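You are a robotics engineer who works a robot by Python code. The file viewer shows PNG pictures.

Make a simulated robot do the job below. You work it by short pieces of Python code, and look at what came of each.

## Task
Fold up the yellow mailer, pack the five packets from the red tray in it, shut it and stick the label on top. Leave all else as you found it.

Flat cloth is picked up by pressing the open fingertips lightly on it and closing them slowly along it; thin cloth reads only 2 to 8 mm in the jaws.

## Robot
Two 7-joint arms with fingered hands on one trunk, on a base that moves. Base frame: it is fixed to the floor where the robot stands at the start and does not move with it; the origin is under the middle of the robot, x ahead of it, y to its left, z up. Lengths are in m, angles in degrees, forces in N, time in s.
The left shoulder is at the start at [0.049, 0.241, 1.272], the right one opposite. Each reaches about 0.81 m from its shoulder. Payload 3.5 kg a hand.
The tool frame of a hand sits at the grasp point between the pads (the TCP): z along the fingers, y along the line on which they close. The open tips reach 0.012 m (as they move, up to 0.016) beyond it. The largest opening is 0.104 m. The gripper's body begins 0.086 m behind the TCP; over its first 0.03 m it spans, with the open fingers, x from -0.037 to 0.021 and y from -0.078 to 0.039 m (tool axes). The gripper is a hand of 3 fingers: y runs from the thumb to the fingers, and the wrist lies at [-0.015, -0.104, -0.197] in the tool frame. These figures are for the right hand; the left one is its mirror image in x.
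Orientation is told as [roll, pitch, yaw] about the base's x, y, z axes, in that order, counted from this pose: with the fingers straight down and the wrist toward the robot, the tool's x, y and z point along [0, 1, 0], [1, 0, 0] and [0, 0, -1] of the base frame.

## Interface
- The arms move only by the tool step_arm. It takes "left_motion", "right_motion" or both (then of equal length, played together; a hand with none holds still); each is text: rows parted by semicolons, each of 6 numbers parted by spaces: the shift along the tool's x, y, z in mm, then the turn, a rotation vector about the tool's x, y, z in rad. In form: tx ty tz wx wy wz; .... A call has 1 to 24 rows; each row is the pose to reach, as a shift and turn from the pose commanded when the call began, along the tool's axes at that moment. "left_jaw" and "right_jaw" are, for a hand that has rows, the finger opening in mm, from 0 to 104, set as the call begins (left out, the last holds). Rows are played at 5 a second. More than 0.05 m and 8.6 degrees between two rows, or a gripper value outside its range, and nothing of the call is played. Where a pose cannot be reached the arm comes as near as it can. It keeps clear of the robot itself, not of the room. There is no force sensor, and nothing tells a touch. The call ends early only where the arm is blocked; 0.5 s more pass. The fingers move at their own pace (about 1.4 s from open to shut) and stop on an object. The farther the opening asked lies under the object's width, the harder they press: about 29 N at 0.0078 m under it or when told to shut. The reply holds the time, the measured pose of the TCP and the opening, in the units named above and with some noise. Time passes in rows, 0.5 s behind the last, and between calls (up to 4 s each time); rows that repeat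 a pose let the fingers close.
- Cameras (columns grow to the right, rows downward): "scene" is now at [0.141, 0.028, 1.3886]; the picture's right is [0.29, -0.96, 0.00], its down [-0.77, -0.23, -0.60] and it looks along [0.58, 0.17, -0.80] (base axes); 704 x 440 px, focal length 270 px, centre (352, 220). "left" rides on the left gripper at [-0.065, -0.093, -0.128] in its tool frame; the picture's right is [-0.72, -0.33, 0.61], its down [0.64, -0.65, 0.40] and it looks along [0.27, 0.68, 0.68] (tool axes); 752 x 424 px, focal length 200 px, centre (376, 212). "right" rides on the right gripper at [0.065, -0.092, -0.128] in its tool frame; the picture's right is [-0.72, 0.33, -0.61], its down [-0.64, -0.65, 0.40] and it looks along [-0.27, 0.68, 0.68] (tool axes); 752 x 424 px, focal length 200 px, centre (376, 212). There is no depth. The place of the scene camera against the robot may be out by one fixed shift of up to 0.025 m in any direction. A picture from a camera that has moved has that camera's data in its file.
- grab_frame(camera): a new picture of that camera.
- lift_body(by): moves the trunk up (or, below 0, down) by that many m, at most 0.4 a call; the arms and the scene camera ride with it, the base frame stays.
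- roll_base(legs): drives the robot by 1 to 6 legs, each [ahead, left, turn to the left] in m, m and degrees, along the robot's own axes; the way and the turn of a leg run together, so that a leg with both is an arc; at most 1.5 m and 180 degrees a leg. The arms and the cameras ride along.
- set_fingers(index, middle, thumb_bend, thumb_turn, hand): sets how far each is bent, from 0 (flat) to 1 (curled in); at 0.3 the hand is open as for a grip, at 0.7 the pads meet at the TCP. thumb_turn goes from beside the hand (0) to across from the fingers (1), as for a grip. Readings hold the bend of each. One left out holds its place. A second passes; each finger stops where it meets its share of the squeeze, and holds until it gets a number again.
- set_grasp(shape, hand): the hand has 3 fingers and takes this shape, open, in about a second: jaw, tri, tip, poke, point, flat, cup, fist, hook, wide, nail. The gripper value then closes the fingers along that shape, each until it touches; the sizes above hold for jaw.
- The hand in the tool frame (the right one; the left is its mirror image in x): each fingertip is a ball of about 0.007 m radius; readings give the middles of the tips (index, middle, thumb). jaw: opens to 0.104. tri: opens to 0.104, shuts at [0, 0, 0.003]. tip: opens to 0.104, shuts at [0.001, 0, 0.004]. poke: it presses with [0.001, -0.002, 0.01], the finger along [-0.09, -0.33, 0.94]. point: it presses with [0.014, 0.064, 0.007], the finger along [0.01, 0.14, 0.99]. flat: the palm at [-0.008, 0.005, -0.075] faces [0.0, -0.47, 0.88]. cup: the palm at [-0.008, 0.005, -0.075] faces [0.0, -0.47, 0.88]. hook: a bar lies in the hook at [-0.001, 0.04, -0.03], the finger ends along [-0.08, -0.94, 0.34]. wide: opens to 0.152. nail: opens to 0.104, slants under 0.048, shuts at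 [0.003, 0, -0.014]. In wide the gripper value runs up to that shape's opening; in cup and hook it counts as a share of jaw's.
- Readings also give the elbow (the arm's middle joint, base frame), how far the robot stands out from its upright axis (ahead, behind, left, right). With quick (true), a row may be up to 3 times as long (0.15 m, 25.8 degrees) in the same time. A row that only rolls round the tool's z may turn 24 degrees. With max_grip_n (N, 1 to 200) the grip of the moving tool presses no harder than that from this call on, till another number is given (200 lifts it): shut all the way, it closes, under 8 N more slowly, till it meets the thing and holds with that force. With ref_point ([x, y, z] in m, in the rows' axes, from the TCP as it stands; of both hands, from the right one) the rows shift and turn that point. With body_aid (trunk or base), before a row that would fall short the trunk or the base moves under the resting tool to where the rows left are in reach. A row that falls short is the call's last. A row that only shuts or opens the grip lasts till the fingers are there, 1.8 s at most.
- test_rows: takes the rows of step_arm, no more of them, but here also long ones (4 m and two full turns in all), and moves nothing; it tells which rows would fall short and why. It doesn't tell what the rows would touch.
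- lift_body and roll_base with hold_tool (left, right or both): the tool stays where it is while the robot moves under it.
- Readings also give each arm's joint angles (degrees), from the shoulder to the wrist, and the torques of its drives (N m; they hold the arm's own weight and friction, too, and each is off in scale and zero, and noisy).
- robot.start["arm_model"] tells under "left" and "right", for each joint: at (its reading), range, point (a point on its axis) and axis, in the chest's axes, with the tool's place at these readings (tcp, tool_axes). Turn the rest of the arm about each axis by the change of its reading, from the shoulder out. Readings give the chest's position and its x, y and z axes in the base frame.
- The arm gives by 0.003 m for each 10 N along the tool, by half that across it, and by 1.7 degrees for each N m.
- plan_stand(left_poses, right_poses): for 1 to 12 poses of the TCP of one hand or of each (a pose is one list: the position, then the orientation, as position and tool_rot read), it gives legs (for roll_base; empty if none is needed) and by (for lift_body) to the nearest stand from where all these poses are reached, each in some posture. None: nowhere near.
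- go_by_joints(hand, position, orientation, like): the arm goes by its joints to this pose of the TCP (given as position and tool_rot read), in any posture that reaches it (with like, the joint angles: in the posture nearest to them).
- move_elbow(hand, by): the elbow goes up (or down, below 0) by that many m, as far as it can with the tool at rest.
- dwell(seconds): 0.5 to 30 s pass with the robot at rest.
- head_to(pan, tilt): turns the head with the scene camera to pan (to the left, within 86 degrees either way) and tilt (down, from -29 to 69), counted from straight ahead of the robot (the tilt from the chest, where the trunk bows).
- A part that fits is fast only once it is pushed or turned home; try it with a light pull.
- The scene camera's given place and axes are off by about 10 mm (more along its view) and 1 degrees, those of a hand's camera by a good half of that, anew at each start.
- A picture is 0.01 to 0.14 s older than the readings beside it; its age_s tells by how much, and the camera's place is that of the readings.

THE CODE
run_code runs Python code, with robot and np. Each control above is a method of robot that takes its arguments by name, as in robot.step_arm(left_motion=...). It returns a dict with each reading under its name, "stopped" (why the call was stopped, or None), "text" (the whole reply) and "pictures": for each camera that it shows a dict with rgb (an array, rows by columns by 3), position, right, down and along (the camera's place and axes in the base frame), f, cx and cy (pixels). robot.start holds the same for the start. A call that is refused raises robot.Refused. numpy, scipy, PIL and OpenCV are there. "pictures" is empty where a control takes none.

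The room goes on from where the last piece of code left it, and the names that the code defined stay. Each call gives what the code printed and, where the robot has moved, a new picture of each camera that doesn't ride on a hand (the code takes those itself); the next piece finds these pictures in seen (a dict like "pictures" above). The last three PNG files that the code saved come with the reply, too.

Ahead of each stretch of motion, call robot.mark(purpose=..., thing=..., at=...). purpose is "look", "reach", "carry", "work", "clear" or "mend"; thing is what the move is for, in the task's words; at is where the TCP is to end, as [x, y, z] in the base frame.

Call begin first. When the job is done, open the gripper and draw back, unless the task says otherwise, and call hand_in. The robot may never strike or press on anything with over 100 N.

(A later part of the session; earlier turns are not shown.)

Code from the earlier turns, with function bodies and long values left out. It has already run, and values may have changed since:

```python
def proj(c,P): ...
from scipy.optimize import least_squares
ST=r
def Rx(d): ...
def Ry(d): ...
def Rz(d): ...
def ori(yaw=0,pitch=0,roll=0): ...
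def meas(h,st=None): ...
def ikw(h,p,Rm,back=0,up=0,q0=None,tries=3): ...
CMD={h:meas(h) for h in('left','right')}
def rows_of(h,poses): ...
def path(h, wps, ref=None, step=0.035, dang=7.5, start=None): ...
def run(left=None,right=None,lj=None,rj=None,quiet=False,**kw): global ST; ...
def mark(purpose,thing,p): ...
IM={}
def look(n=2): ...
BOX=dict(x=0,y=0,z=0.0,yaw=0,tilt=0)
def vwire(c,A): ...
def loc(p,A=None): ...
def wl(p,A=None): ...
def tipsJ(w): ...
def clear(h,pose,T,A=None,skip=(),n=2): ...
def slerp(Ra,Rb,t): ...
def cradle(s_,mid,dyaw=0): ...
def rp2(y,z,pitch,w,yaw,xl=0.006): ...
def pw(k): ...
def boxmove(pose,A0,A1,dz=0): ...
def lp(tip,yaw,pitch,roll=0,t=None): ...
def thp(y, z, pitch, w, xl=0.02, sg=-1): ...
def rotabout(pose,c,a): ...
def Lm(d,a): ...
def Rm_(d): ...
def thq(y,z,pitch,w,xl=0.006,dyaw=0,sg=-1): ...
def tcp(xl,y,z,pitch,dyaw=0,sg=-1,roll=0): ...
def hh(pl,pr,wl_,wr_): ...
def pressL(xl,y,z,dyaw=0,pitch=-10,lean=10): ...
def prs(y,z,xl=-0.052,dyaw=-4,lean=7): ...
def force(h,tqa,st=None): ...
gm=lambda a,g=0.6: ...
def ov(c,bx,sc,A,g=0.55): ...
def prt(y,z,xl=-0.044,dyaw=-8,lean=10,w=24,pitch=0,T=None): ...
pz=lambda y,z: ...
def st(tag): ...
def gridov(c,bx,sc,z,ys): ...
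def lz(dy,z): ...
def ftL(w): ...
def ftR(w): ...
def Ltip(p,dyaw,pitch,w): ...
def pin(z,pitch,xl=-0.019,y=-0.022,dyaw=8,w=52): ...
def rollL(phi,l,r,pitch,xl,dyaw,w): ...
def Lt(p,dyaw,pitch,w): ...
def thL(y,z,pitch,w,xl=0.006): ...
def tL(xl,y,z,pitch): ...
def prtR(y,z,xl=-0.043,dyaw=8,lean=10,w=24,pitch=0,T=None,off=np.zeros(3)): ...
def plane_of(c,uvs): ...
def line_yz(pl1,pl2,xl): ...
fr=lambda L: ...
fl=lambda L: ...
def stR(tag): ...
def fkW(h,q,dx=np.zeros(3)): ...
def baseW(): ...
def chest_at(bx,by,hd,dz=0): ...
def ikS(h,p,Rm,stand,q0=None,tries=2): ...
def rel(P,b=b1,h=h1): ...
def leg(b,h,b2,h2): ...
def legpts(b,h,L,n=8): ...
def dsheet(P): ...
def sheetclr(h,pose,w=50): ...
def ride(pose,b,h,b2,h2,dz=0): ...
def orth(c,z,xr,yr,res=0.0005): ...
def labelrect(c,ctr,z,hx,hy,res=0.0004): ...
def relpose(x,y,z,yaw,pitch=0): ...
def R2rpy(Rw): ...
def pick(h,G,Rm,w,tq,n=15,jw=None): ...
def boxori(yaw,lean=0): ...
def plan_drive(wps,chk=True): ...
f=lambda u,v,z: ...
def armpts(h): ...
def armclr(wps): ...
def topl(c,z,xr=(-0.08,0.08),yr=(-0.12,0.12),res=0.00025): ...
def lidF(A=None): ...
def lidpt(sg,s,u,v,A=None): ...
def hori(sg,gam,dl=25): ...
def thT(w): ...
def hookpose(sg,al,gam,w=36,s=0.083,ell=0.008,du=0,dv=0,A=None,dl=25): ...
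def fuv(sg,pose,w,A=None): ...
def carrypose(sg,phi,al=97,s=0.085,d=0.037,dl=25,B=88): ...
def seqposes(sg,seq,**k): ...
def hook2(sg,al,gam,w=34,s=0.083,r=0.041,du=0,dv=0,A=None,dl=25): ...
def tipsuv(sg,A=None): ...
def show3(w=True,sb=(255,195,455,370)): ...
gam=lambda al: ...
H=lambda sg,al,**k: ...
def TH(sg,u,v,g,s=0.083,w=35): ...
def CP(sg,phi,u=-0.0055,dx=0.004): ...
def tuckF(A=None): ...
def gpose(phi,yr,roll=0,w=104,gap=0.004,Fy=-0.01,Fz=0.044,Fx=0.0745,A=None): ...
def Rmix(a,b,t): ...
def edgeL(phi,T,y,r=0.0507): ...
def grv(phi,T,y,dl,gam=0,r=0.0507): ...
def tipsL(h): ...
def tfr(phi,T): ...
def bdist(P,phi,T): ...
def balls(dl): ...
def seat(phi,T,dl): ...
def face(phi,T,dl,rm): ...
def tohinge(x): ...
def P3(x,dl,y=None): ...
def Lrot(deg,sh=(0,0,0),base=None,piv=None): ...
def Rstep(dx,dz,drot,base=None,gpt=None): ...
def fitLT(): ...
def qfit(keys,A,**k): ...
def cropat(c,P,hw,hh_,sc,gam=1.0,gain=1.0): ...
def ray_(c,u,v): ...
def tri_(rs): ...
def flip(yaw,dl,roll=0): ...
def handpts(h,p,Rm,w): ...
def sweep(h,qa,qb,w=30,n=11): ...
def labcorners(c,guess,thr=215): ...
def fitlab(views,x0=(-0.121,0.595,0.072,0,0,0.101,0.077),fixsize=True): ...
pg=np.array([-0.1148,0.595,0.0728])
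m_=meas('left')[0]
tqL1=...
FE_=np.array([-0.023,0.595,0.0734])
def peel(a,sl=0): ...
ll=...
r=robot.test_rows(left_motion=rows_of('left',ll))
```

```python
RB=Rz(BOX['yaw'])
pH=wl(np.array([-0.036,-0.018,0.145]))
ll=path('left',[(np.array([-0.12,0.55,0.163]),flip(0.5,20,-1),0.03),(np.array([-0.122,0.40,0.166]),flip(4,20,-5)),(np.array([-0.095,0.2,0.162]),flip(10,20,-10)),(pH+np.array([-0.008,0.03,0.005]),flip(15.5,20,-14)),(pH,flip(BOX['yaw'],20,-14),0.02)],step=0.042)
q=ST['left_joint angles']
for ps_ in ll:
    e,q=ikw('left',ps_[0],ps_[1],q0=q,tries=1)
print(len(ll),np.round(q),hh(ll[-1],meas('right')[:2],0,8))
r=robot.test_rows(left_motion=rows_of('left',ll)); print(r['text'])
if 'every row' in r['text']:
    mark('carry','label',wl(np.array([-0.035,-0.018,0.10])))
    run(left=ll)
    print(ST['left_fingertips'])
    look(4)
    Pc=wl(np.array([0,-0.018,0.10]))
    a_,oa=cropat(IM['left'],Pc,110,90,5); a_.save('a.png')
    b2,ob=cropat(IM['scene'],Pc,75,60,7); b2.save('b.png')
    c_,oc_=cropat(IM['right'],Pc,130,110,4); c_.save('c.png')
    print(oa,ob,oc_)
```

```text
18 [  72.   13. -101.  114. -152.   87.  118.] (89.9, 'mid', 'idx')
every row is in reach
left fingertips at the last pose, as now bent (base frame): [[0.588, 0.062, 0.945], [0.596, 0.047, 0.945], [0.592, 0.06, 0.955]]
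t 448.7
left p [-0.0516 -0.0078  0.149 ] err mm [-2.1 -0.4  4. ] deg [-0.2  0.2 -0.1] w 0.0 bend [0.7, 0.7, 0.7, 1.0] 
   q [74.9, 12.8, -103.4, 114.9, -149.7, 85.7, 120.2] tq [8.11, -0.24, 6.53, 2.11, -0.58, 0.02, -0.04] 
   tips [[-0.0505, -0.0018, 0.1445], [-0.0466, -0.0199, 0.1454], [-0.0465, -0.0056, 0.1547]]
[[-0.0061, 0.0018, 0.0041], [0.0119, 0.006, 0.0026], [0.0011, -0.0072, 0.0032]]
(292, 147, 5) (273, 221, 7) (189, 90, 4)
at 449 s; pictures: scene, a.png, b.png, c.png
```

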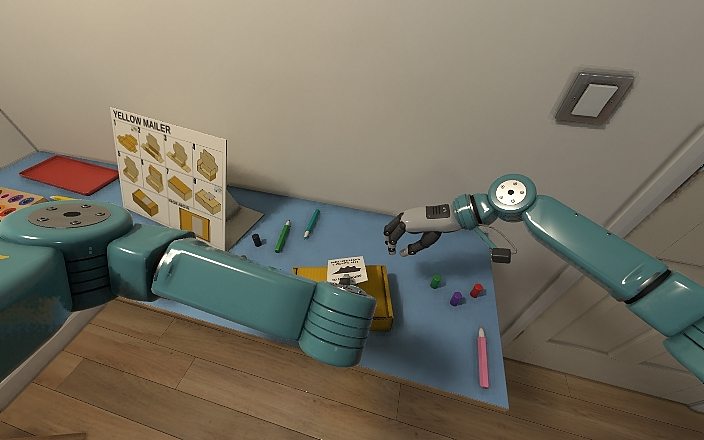

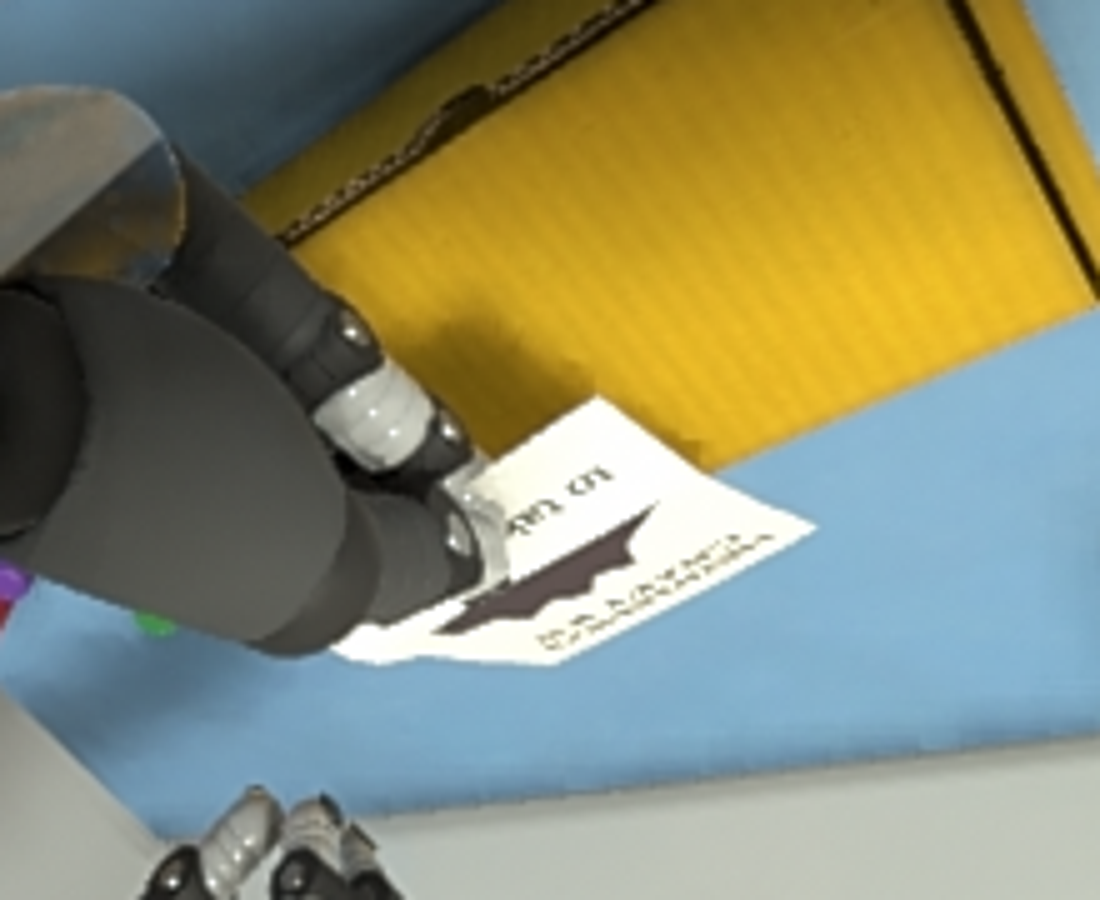

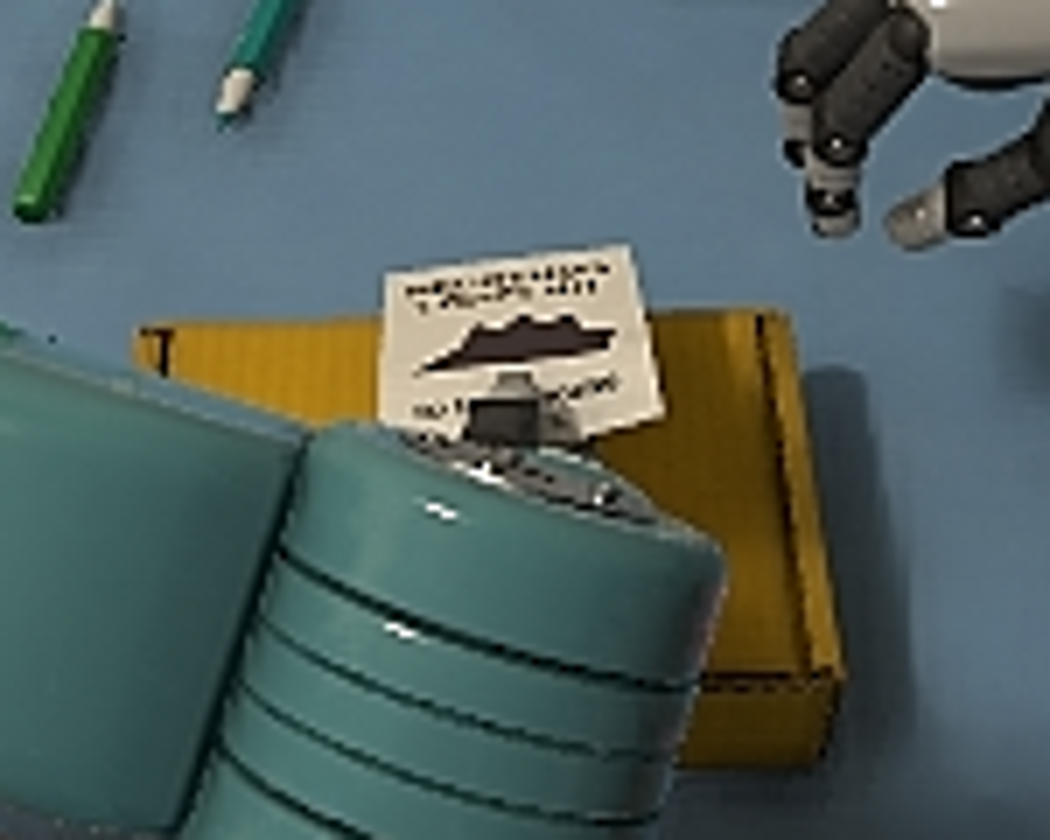

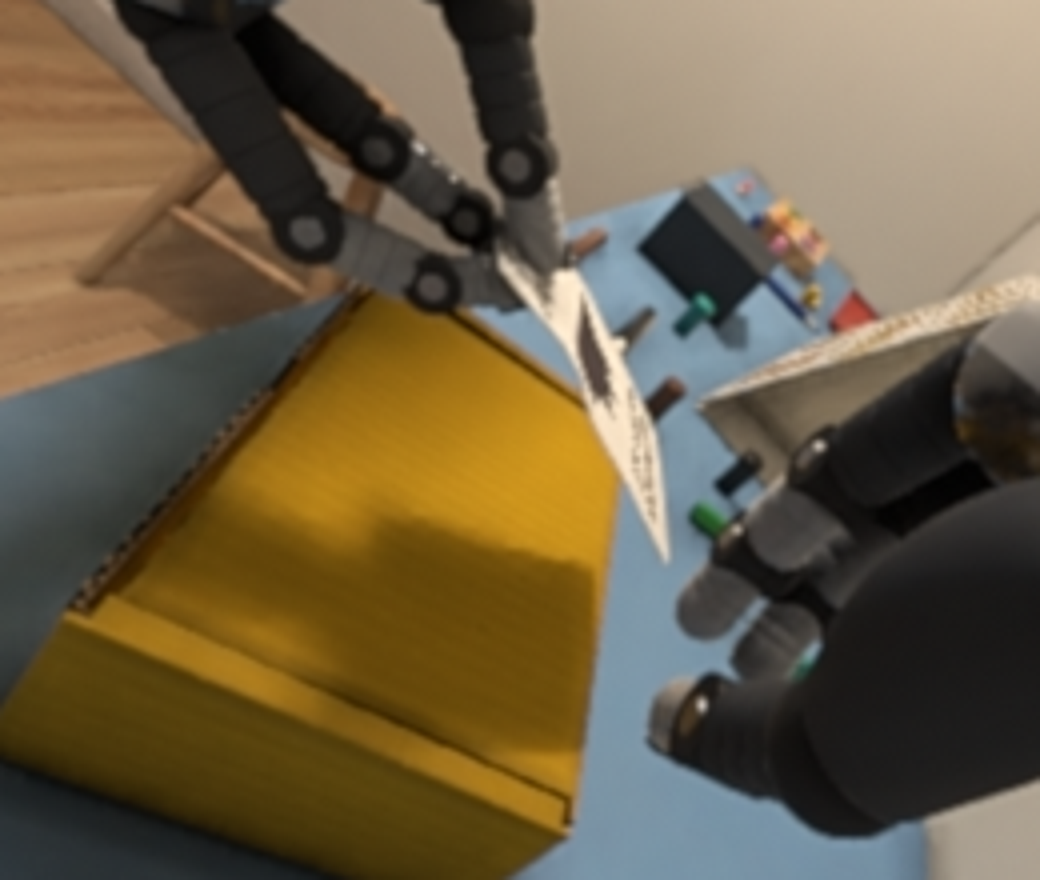

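```python
qfit(['x','y','yaw'],BOX,span=0.6); print({k:round(float(BOX[k]),4) for k in ['x','y','yaw','lid']})
for cams_ in [('scene',),('left',),('right',)]:
    A=dict(BOX); qfit(['x','y','yaw'],A,cams=cams_,span=0.6); print(cams_,{k:round(float(A[k]),4) for k in ['x','y','yaw']})
offs={'left':oa,'scene':ob,'right':oc_}
def T3(d):
    rs=[ray_(IM[c],offs[c][0]+x/offs[c][2]-0.5,offs[c][1]+y/offs[c][2]-0.5) for c,(x,y) in d.items()]
    X,res=tri_(rs); return loc(X),[float(r_) for r_ in res]
OB={'BL':{'left':(818,527),'scene':(385,273),'right':(657,432)},'BR':{'left':(556,665),'scene':(628,243),'right':(668,563)},'FR':{'scene':(665,415),'right':(497,255)}}
LC={}
for k,d in OB.items():
    X,res=T3(d); LC[k]=X; print(k,np.round(X,4),res, np.round(T3({c:v for c,v in d.items() if c!='scene'})[0],4) if len(d)==3 else '')
d=LC['BL']-LC['BR']; print(np.linalg.norm(d),np.round(d/np.linalg.norm(d),3)); d2=LC['BR']-LC['FR']; print(np.linalg.norm(d2),np.round(d2/np.linalg.norm(d2),3))
# FL from the left camera ray, 77 mm from FR
o,dd=ray_(IM['left'],oa[0]+598/5-0.5,oa[1]+395/5-0.5)
for t in np.arange(0.14,0.175,0.005):
    X=loc(o+dd*t); print(round(t,3),np.round(X,4),round(np.linalg.norm(X-LC['FR']),4),round(np.linalg.norm(X-LC['BL']),4))
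print(np.round(loc(meas('left')[0]),4))
```

```text
{'x': -0.0207, 'y': 0.0195, 'yaw': 16.17, 'lid': 93.5}
('scene',) {'x': -0.0176, 'y': 0.0197, 'yaw': 15.68}
('left',) {'x': -0.0205, 'y': 0.02, 'yaw': 16.24}
('right',) {'x': -0.0214, 'y': 0.019, 'yaw': 16.135}
BL [0.046  0.0247 0.1106] [3.1, 4.1, 1.2] [0.0439 0.0236 0.11  ]
BR [ 0.0518 -0.05    0.1151] [2.1, 4.0, 2.0] [ 0.0498 -0.0503  0.1143]
FR [-0.0386 -0.0519  0.162 ] [2.8, 2.8] 
0.07504191587284288 [-0.077  0.995 -0.06 ]
0.1018321638331043 [ 0.888  0.019 -0.46 ]
0.14 [-0.0547  0.0261  0.162 ] 0.0796 0.1131
0.145 [-0.0519  0.0245  0.1582] 0.0777 0.1089
0.15 [-0.0491  0.0229  0.1544] 0.0759 0.1047
0.155 [-0.0463  0.0214  0.1506] 0.0745 0.1006
0.16 [-0.0435  0.0198  0.1467] 0.0734 0.0966
0.165 [-0.0406  0.0182  0.1429] 0.0726 0.0927
0.17 [-0.0378  0.0166  0.1391] 0.0722 0.0889
[-0.0373 -0.0176  0.149 ]
at 449 s; pictures: none, as the robot has not moved
```

```python
RB=Rz(BOX['yaw'])
# finger joints of the left middle finger, from the right camera
for nm_,(x,y),yy in [('PIP',(310,232),-0.047),('DIP',(432,285),-0.042)]:
    o,dd=ray_(IM['right'],oc_[0]+x/4-0.5,oc_[1]+y/4-0.5); ol=loc(o); dl_=RB.T@dd; X=ol+dl_*(yy-ol[1])/dl_[1]
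    print(nm_,np.round(X-loc(meas('left')[0]),4))
pm,Rm0=meas('left'); pc,Rc0=CMD['left']
Q=RB@Ry(10)@Rx(4.6)@Rz(-4.9)@RB.T
RPl=Q@Rc0
far_rel=Q@(RB@np.array([0.0843,0.0044,-0.037]))
print(np.round(RB.T@far_rel,4))
pPl=wl(np.array([0.055,-0.0184,0.0594+0.006]))-far_rel
print(np.round(loc(pPl),4))
ll=path('left',[(pPl-np.array([0,0,0.002]),RPl)],step=0.008)
RWp=ori(BOX['yaw']+88,-3)
pTk=wl(np.array([0.038,-0.0184,0.098]))
rr=path('right',[(wl(np.array([0.042,-0.07,0.132])),Rmix(CMD['right'][1],RWp,0.6)),(pTk+np.array([0,0,0.006])+RB@np.array([0.002,-0.012,0]),RWp),(pTk,RWp)],step=0.032)
print(len(ll),len(rr))
n_=max(len(ll),len(rr))
ll=path('left',[(pPl-np.array([0,0,0.002]),RPl)],step=np.linalg.norm(pPl-pc)/(n_-0.5))
while len(ll)<n_: ll.append(ll[-1])
while len(rr)<len(ll): rr.insert(0,CMD['right'])
print([hh(a,b,0,8)[0] for a,b in zip(ll,rr)], clear('left',ll[-1],tipsJ(0),BOX,(),2))
r=robot.test_rows(right_motion=rows_of('right',rr),left_motion=rows_of('left',ll)); print(r['text'])
```

```text
PIP [-0.0372 -0.0294 -0.0151]
DIP [-0.0104 -0.0244 -0.0101]
[ 0.0766  0.0002 -0.0512]
[-0.0216 -0.0186  0.1166]
5 5
[70.4, 56.1, 42.4, 35.2, 32.9] [(40.5, 'mid', 'F'), (43.0, 'idx', 'lid')]
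every row is in reach
left fingertips at the last pose, as now bent (base frame): [[0.599, 0.068, 0.914], [0.607, 0.052, 0.914], [0.605, 0.066, 0.923]]
right fingertips at the last pose, as now bent (base frame): [[0.638, 0.102, 0.897], [0.652, 0.112, 0.897], [0.655, 0.086, 0.897]]
at 449 s; pictures: scene
```

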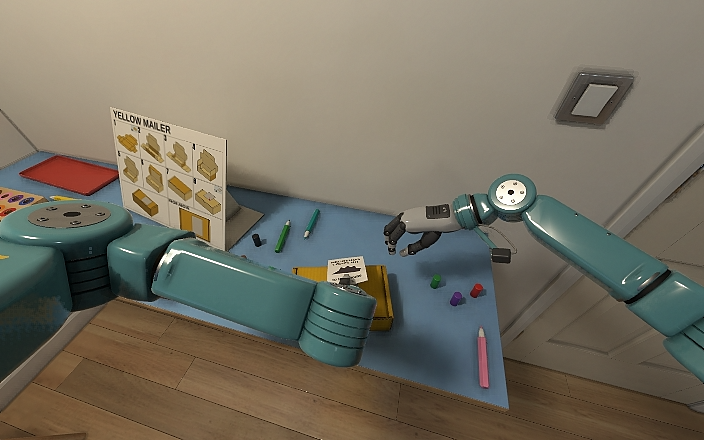

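```python
Q=RB@Rx(4.6)@Rz(-4.9)@RB.T
RPl=Q@Rc0
far_rel=Q@(RB@np.array([0.0843,0.0044,-0.037]))
pPl=wl(np.array([0.054,-0.0184,0.0594+0.006]))-far_rel
print(np.round(RB.T@far_rel,4),np.round(loc(pPl),4))
tgt=pPl+np.array([0.001,0,-0.0025])
ll=[(pc+(tgt-pc)*t,Rmix(Rc0,RPl,min(1,t*1.2))) for t in (0.2,0.45,0.7,0.9,1.0)]
r=robot.test_rows(right_motion=rows_of('right',rr),left_motion=rows_of('left',ll)); print(r['text'])
if 'every row' in r['text']:
    mark('carry','label',pPl)
    run(left=ll,right=rr)
    look(4)
    Pc=wl(np.array([0,-0.018,0.075]))
    a_,oa=cropat(IM['left'],Pc,110,90,5); a_.save('a.png')
    b2,ob=cropat(IM['scene'],Pc,75,60,7); b2.save('b.png')
    c_,oc_=cropat(IM['right'],Pc,130,110,4); c_.save('c.png')
    offs={'left':oa,'scene':ob,'right':oc_}
    print(np.round(loc(meas('left')[0]),4),np.round(tipsL('right'),4))
    tqR1=np.array(ST['right_joint torques'])
```

```text
[ 0.0844  0.0002 -0.0371] [-0.0304 -0.0186  0.1025]
every row is in reach
left fingertips at the last pose, as now bent (base frame): [[0.593, 0.064, 0.9], [0.601, 0.048, 0.899], [0.598, 0.061, 0.91]]
right fingertips at the last pose, as now bent (base frame): [[0.638, 0.102, 0.897], [0.652, 0.112, 0.897], [0.655, 0.086, 0.897]]
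t 450.3
left p [-0.0438 -0.007   0.1023] err mm [-0.1 -0.2  2.3] deg [-0.1  0.1  0.1] w 0.0 bend [0.7, 0.7, 0.7, 1.0] 
   q [72.3, 11.6, -107.9, 107.9, -152.3, 80.1, 114.4] tq [8.04, -0.41, 6.33, 2.23, -0.49, 0.08, -0.02] 
   tips [[-0.0423, -0.0007, 0.0983], [-0.0399, -0.0191, 0.0976], [-0.0384, -0.0057, 0.108]]
right p [0.0213 0.0148 0.0989] err mm [0.4 2.4 0.9] deg [ 0.  -0.2 -0.2] w 0.0083 bend [0.67, 0.66, 0.67, 1.0] 
   q [61.0, 14.4, -66.2, 65.9, 85.7, -61.4, -53.1] tq [14.03, -0.68, 4.25, 4.12, 0.47, 0.5, 0.09] 
   tips [[0.0132, 0.024, 0.0961], [0.0288, 0.0284, 0.0955], [0.0242, 0.0036, 0.0959]]
[-0.0296 -0.019   0.1023] [[ 0.0338 -0.0051  0.0961]
 [ 0.05   -0.0052  0.0955]
 [ 0.0387 -0.0278  0.0959]]
at 450 s; pictures: scene, a.png, b.png, c.png
```

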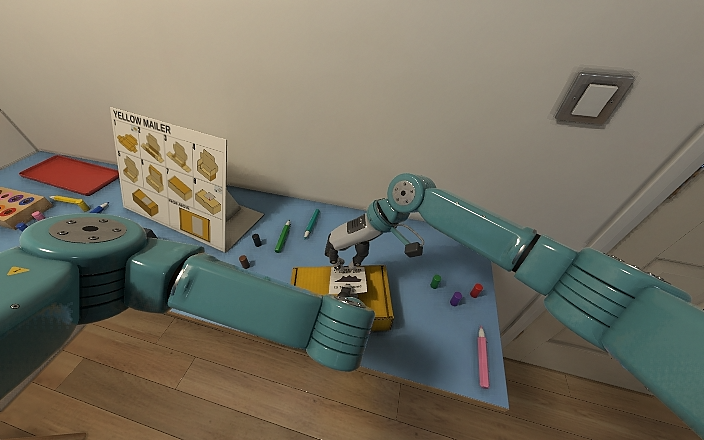

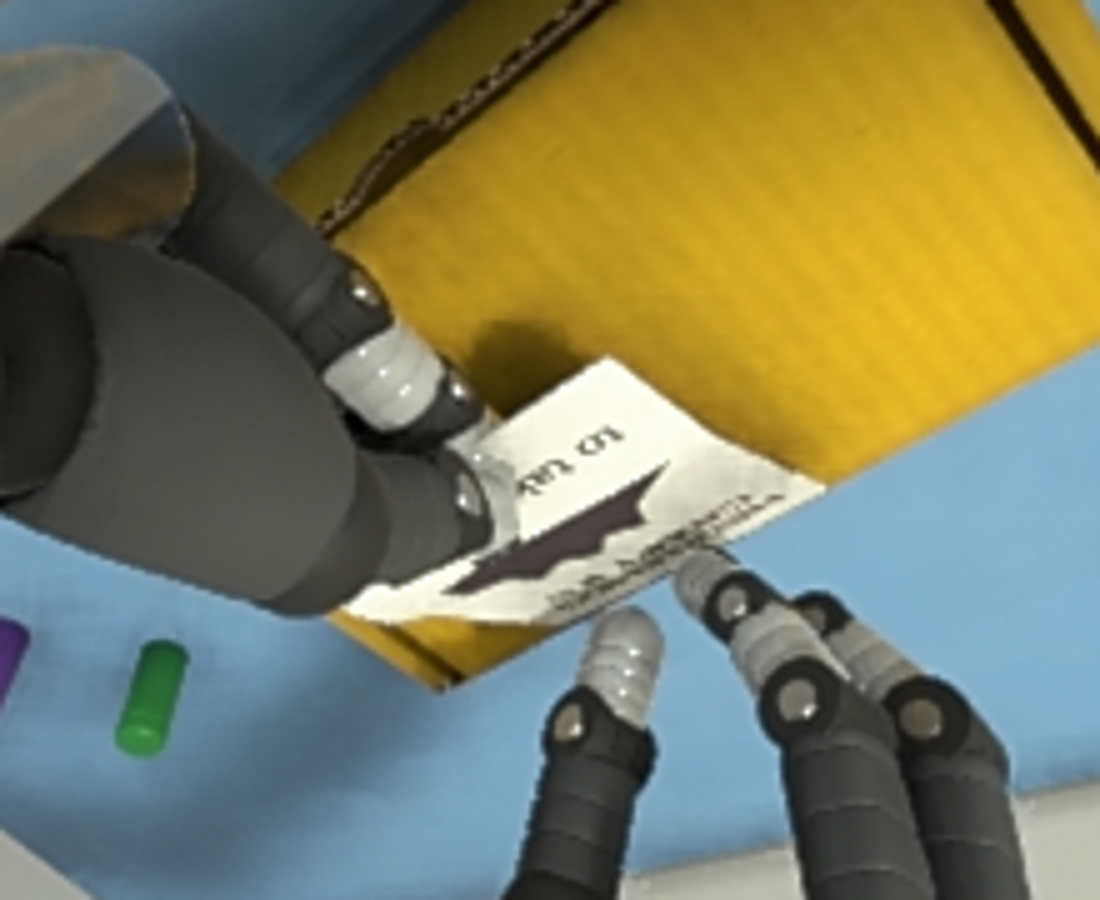

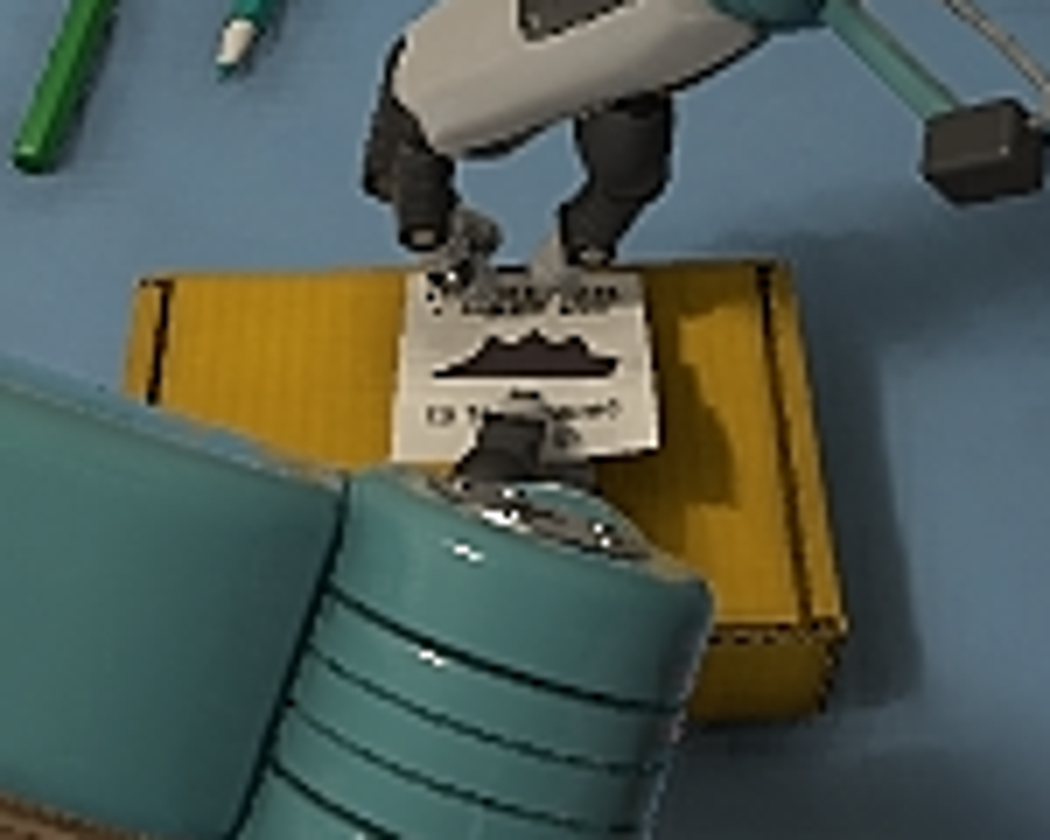

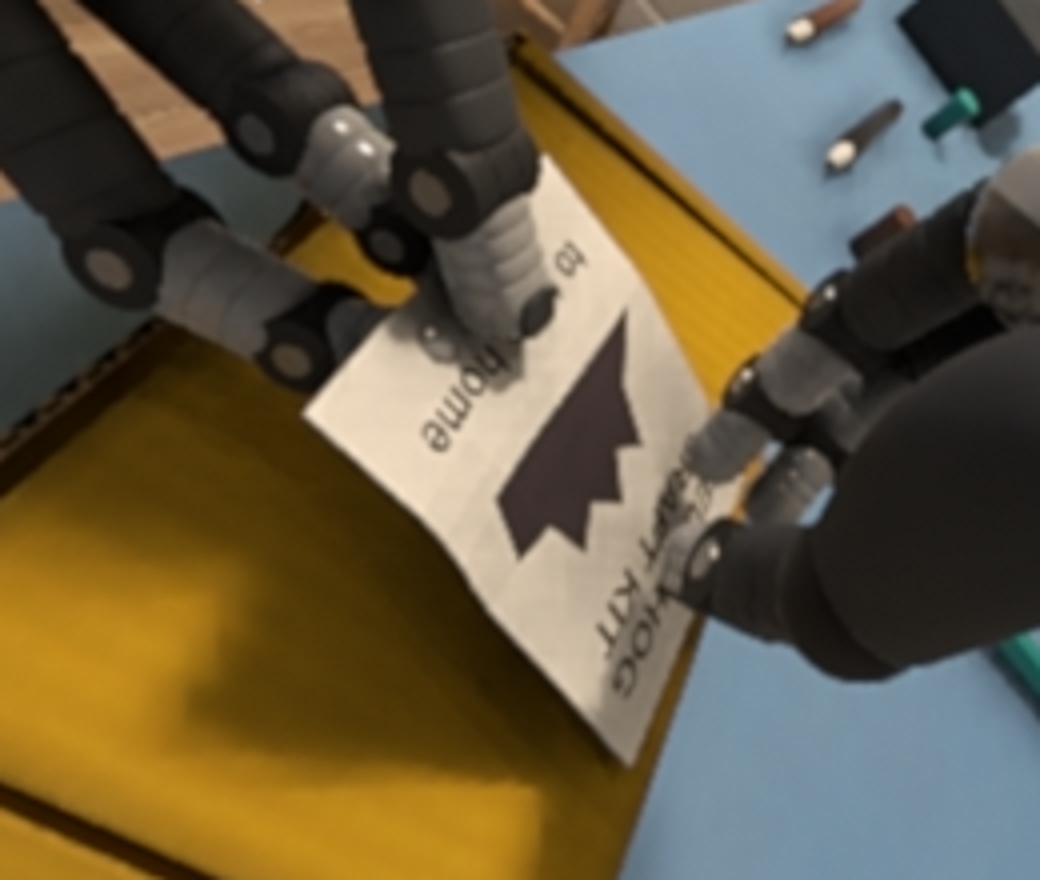

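```python
OB={'FL':{'left':(608,355),'right':(547,155),'scene':(393,460)},'FR':{'right':(303,411),'scene':(658,448)},'BL':{'left':(828,487),'scene':(408,272)},'BR':{'right':(628,765),'left':(548,622),'scene':(643,268)}}
for k,d in OB.items():
    X,res=T3(d); LC[k]=X; print(k,np.round(X,4),res, np.round(T3({c:v for c,v in d.items() if c!='scene'})[0],4) if len(d)==3 else '')
for a,b in [('FR','FL'),('BR','BL'),('FR','BR'),('FL','BL')]:
    d=LC[b]-LC[a]; print(a,b,round(np.linalg.norm(d),4),np.round(d/np.linalg.norm(d),3))
```

```text
FL [-0.0326  0.0201  0.1071] [2.4, 1.5, 3.9] [-0.0338  0.0189  0.1061]
FR [-0.0322 -0.0541  0.1121] [2.4, 2.4] 
BL [0.0608 0.0187 0.0651] [4.1, 4.1] 
BR [ 0.053  -0.0579  0.0697] [1.5, 5.1, 6.6] [ 0.0502 -0.0586  0.0681]
FR FL 0.0743 [-0.004  0.998 -0.068]
BR BL 0.0771 [ 0.101  0.993 -0.06 ]
FR BR 0.0953 [ 0.895 -0.04  -0.445]
FL BL 0.1024 [ 0.912 -0.013 -0.41 ]
at 450 s; pictures: none, as the robot has not moved
```

```python
AS=dict(BOX); AS.update(x=-0.0176,y=0.0197,yaw=15.68)
AL=dict(BOX); qfit(['x','y','yaw'],AL,cams=('left',),span=0.5)
AR=dict(BOX); qfit(['x','y','yaw'],AR,cams=('right',),span=0.5)
print([{k:round(float(A[k]),4) for k in ['x','y','yaw']} for A in (AL,AR)])
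AC={'scene':AS,'left':AL,'right':AR}
def lab4(x):
    w=Rz(x[6])@Rx(x[7])@np.array([0,1,0]); n_,f_=np.array(x[:3]),np.array(x[3:6])
    return {'FL':n_+w*0.0385,'FR':n_-w*0.0385,'BL':f_+w*0.0385,'BR':f_-w*0.0385},w
def f(x):
    C_,w=lab4(x); r=[]
    for k,d in OB.items():
        for c,(u,v) in d.items():
            uv=np.array(proj(IM[c],wl(C_[k],AC[c]))).ravel()[:2]
            r+=list((uv-np.array([offs[c][0]+u/offs[c][2]-0.5,offs[c][1]+v/offs[c][2]-0.5]))*(1.5 if c=='scene' else 1))
    r.append(((np.array(x[3:6])-x[:3])@w)*2e3); r.append((np.linalg.norm(np.array(x[3:6])-x[:3])-0.100)*500)
    return r
r=least_squares(f,[-0.034,-0.018,0.109,0.054,-0.018,0.066,0,0],x_scale=[1e-3]*6+[1,1]); print(np.round(r.x,4),np.round(r.fun,1))
print({k:np.round(v,4).tolist() for k,v in lab4(r.x)[0].items()})
```

```text
[{'x': -0.0217, 'y': 0.0185, 'yaw': 15.82}, {'x': -0.0217, 'y': 0.0185, 'yaw': 15.995}]
[-0.0326 -0.0167  0.1083  0.0548 -0.0187  0.0673 -0.3075 -2.1954] [ 3.3 -0.5  1.4 -1.7  0.6  0.4 -1.6  0.7  2.2  0.8  0.7 -1.5  1.7  3.3
  1.3  1.   2.9  2.3  1.2  2.3  0.1 -1.7]
{'FL': [-0.0324, 0.0218, 0.1068], 'FR': [-0.0328, -0.0552, 0.1097], 'BL': [0.055, 0.0198, 0.0658], 'BR': [0.0546, -0.0571, 0.0688]}
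at 450 s; pictures: none, as the robot has not moved
```

```python
pc,Rc0=CMD['left']; pr_,Rr_=CMD['right']
Q=RB@Rx(2)@RB.T
ll=[(pc+RB@np.array([dx,0,dz]),Rmix(Rc0,Q@Rc0,t)) for dx,dz,t in [(-0.001,-0.004,0.6),(-0.002,-0.008,1),(-0.002,-0.009,1),(-0.0015,-0.010,1),(-0.001,-0.0115,1),(-0.001,-0.012,1)]]
rr=[(pr_+RB@np.array([dx,dy,z-0.098]),Rr_) for dx,dy,z in [(-0.001,-0.001,0.094),(-0.002,-0.002,0.087),(-0.002,-0.002,0.079),(-0.002,-0.002,0.072),(-0.002,-0.002,0.067),(-0.002,-0.002,0.0635)]]
mark('work','label',rr[-1][0])
run(left=ll,right=rr)
print(force('right',tqR1),np.round(tipsL('right'),4),np.round(loc(meas('left')[0]),4))
look(4)
a_,oa=cropat(IM['left'],Pc,110,90,5); a_.save('a.png')
b2,ob=cropat(IM['scene'],Pc,75,60,7); b2.save('b.png')
c_,oc_=cropat(IM['right'],Pc,130,110,4); c_.save('c.png')
offs={'left':oa,'scene':ob,'right':oc_}
```

```text
t 452.5
left p [-0.0465 -0.0078  0.0908] err mm [-1.8 -0.8  2.8] deg [-0.4 -0.   0. ] w 0.0 bend [0.7, 0.7, 0.7, 1.0] 
   q [72.0, 9.8, -109.9, 105.5, -152.3, 79.9, 115.0] tq [7.88, -1.12, 6.24, 2.15, -0.55, 0.02, -0.03] 
   tips [[-0.045, -0.0015, 0.087], [-0.0426, -0.0198, 0.0857], [-0.041, -0.0067, 0.0965]]
right p [0.0187 0.0093 0.0708] err mm [-0.8 -0.7  7.3] deg [ 0.1 -0.2 -0.1] w 0.0091 bend [0.67, 0.67, 0.67, 1.0] 
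   q [58.6, 13.5, -66.1, 62.9, 85.4, -59.4, -56.7] tq [9.56, -0.79, 1.05, 1.42, -0.43, 0.24, -0.11] 
   tips [[0.0106, 0.0184, 0.0681], [0.0261, 0.0229, 0.0674], [0.0217, -0.002, 0.0678]]
[  1.7   4.1 -12.9] [[ 0.0297 -0.0098  0.0681]
 [ 0.0459 -0.0098  0.0674]
 [ 0.0347 -0.0325  0.0678]] [-0.0324 -0.0191  0.0908]
at 452 s; pictures: scene, a.png, b.png, c.png
```

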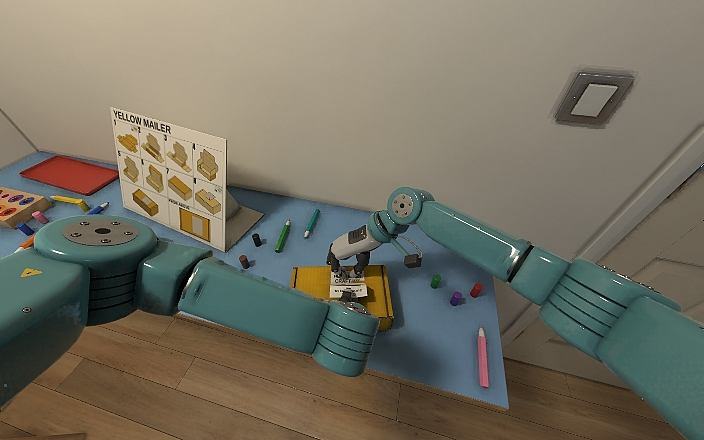

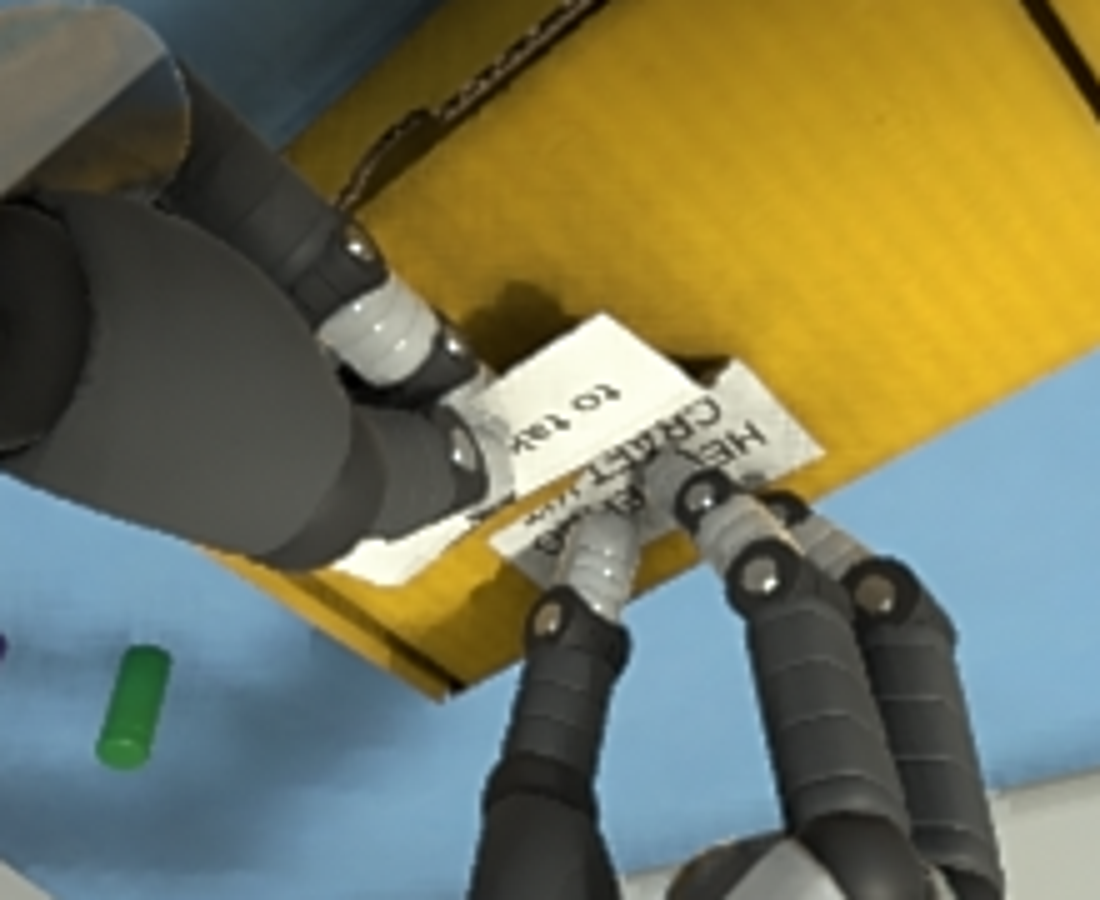

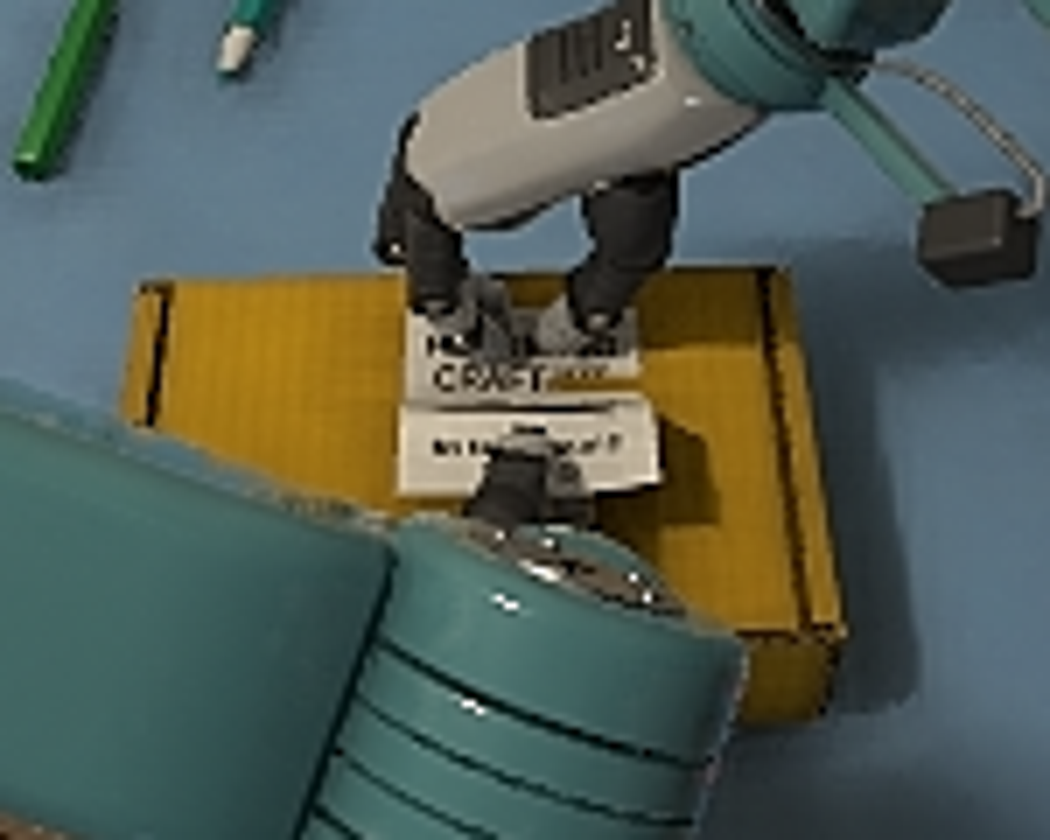

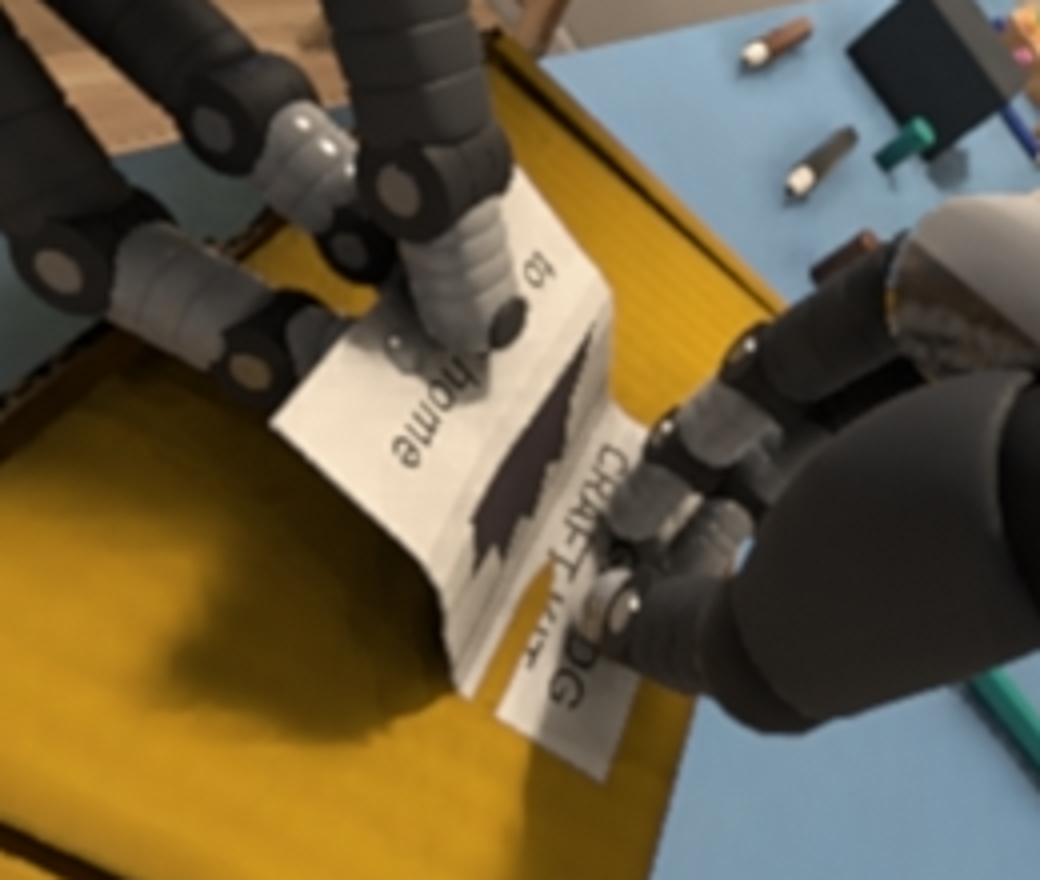

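```python
for c,(u,v) in [('left',(827,452)),('right',(605,783))]:
    o,dd=ray_(IM[c],offs[c][0]+u/offs[c][2]-0.5,offs[c][1]+v/offs[c][2]-0.5); X=o+dd*(0.0595-o[2])/dd[2]; print(c,np.round(loc(X,AC[c]),4))
pc,Rc0=CMD['left']
ll=[(pc+RB@np.array([dx,dy,dz]),Rc0) for dx,dy,dz in [(0,0,0.002),(-0.001,0,0.004),(-0.008,0,0.004),(-0.02,0,0.004),(-0.034,0.002,0.005),(-0.05,0.01,0.01),(-0.066,0.03,0.022),(-0.078,0.058,0.036)]]
r=robot.test_rows(left_motion=rows_of('left',ll)); print(r['text'])
if 'every row' in r['text']:
    mark('clear','label',ll[-1][0])
    run(left=ll,lj=22,max_grip_n=200)
    look(4)
    Pc=wl(np.array([0,-0.018,0.06]))
    a_,oa=cropat(IM['left'],Pc,110,90,5); a_.save('a.png')
    b2,ob=cropat(IM['scene'],Pc,75,60,7); b2.save('b.png')
    c_,oc_=cropat(IM['right'],Pc,130,110,4); c_.save('c.png')
    offs={'left':oa,'scene':ob,'right':oc_}
```

```text
left [0.0534 0.0193 0.0595]
right [ 0.0509 -0.0554  0.0595]
left hand would fall short: row 8 (row 8: the arm would meet the robot's body; short by 0.009 m and 0.0 degrees; the last pose is in reach with the trunk moved by 0.05 m; with body_aid the robot looks for a place from which the rows are in reach)
left fingertips at the last pose, as now bent (base frame): [[0.495, 0.069, 0.924], [0.503, 0.053, 0.923], [0.5, 0.066, 0.934]]
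at 452 s; pictures: scene
```

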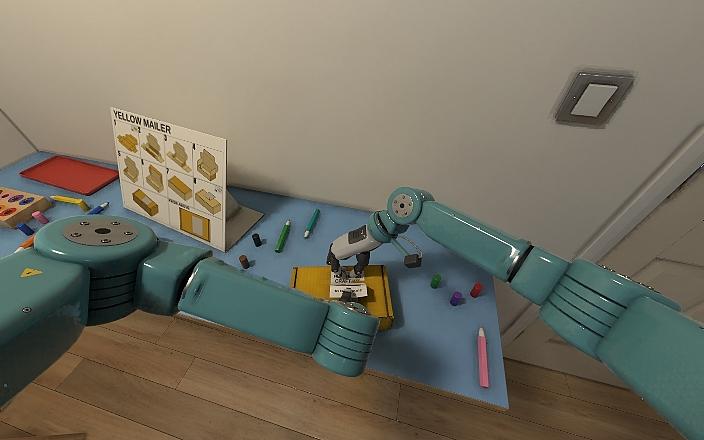

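```python
ll=[(pc+RB@np.array([dx,dy,dz]),Rz(yw)@Rc0) for dx,dy,dz,yw in [(0,0,0.002,0),(-0.001,0,0.004,0),(-0.008,0,0.004,0),(-0.02,0,0.004,0),(-0.034,0.002,0.005,0),(-0.047,0.012,0.009,-2),(-0.055,0.04,0.02,-8),(-0.055,0.078,0.03,-15),(-0.05,0.115,0.038,-21)]]
r=robot.test_rows(left_motion=rows_of('left',ll)); print(r['text'])
if 'every row' in r['text']:
    mark('clear','label',ll[-1][0])
    run(left=ll,lj=22,max_grip_n=200)
    look(4)
    Pc=wl(np.array([0,-0.018,0.06]))
    a_,oa=cropat(IM['left'],Pc,110,90,5); a_.save('a.png')
    b2,ob=cropat(IM['scene'],Pc,75,60,7); b2.save('b.png')
    c_,oc_=cropat(IM['right'],Pc,130,110,4); c_.save('c.png')
    offs={'left':oa,'scene':ob,'right':oc_}
```

```text
every row is in reach
left fingertips at the last pose, as now bent (base frame): [[0.489, 0.131, 0.926], [0.491, 0.114, 0.925], [0.492, 0.127, 0.936]]
t 454.9
left p [-0.1224  0.09    0.1274] err mm [2.3 0.5 1.4] deg [-0.2  0.1 -0.2] w 0.0226 bend [0.61, 0.61, 0.62, 1.0] 
   q [82.9, 41.5, -122.8, 135.6, -162.3, 64.4, 100.1] tq [6.86, 0.49, 4.57, 2.93, -0.38, 0.13, -0.04] 
   tips [[-0.1245, 0.0941, 0.1089], [-0.1264, 0.0765, 0.1102], [-0.1137, 0.0907, 0.1443]]
at 455 s; pictures: scene, a.png, b.png, c.png
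```

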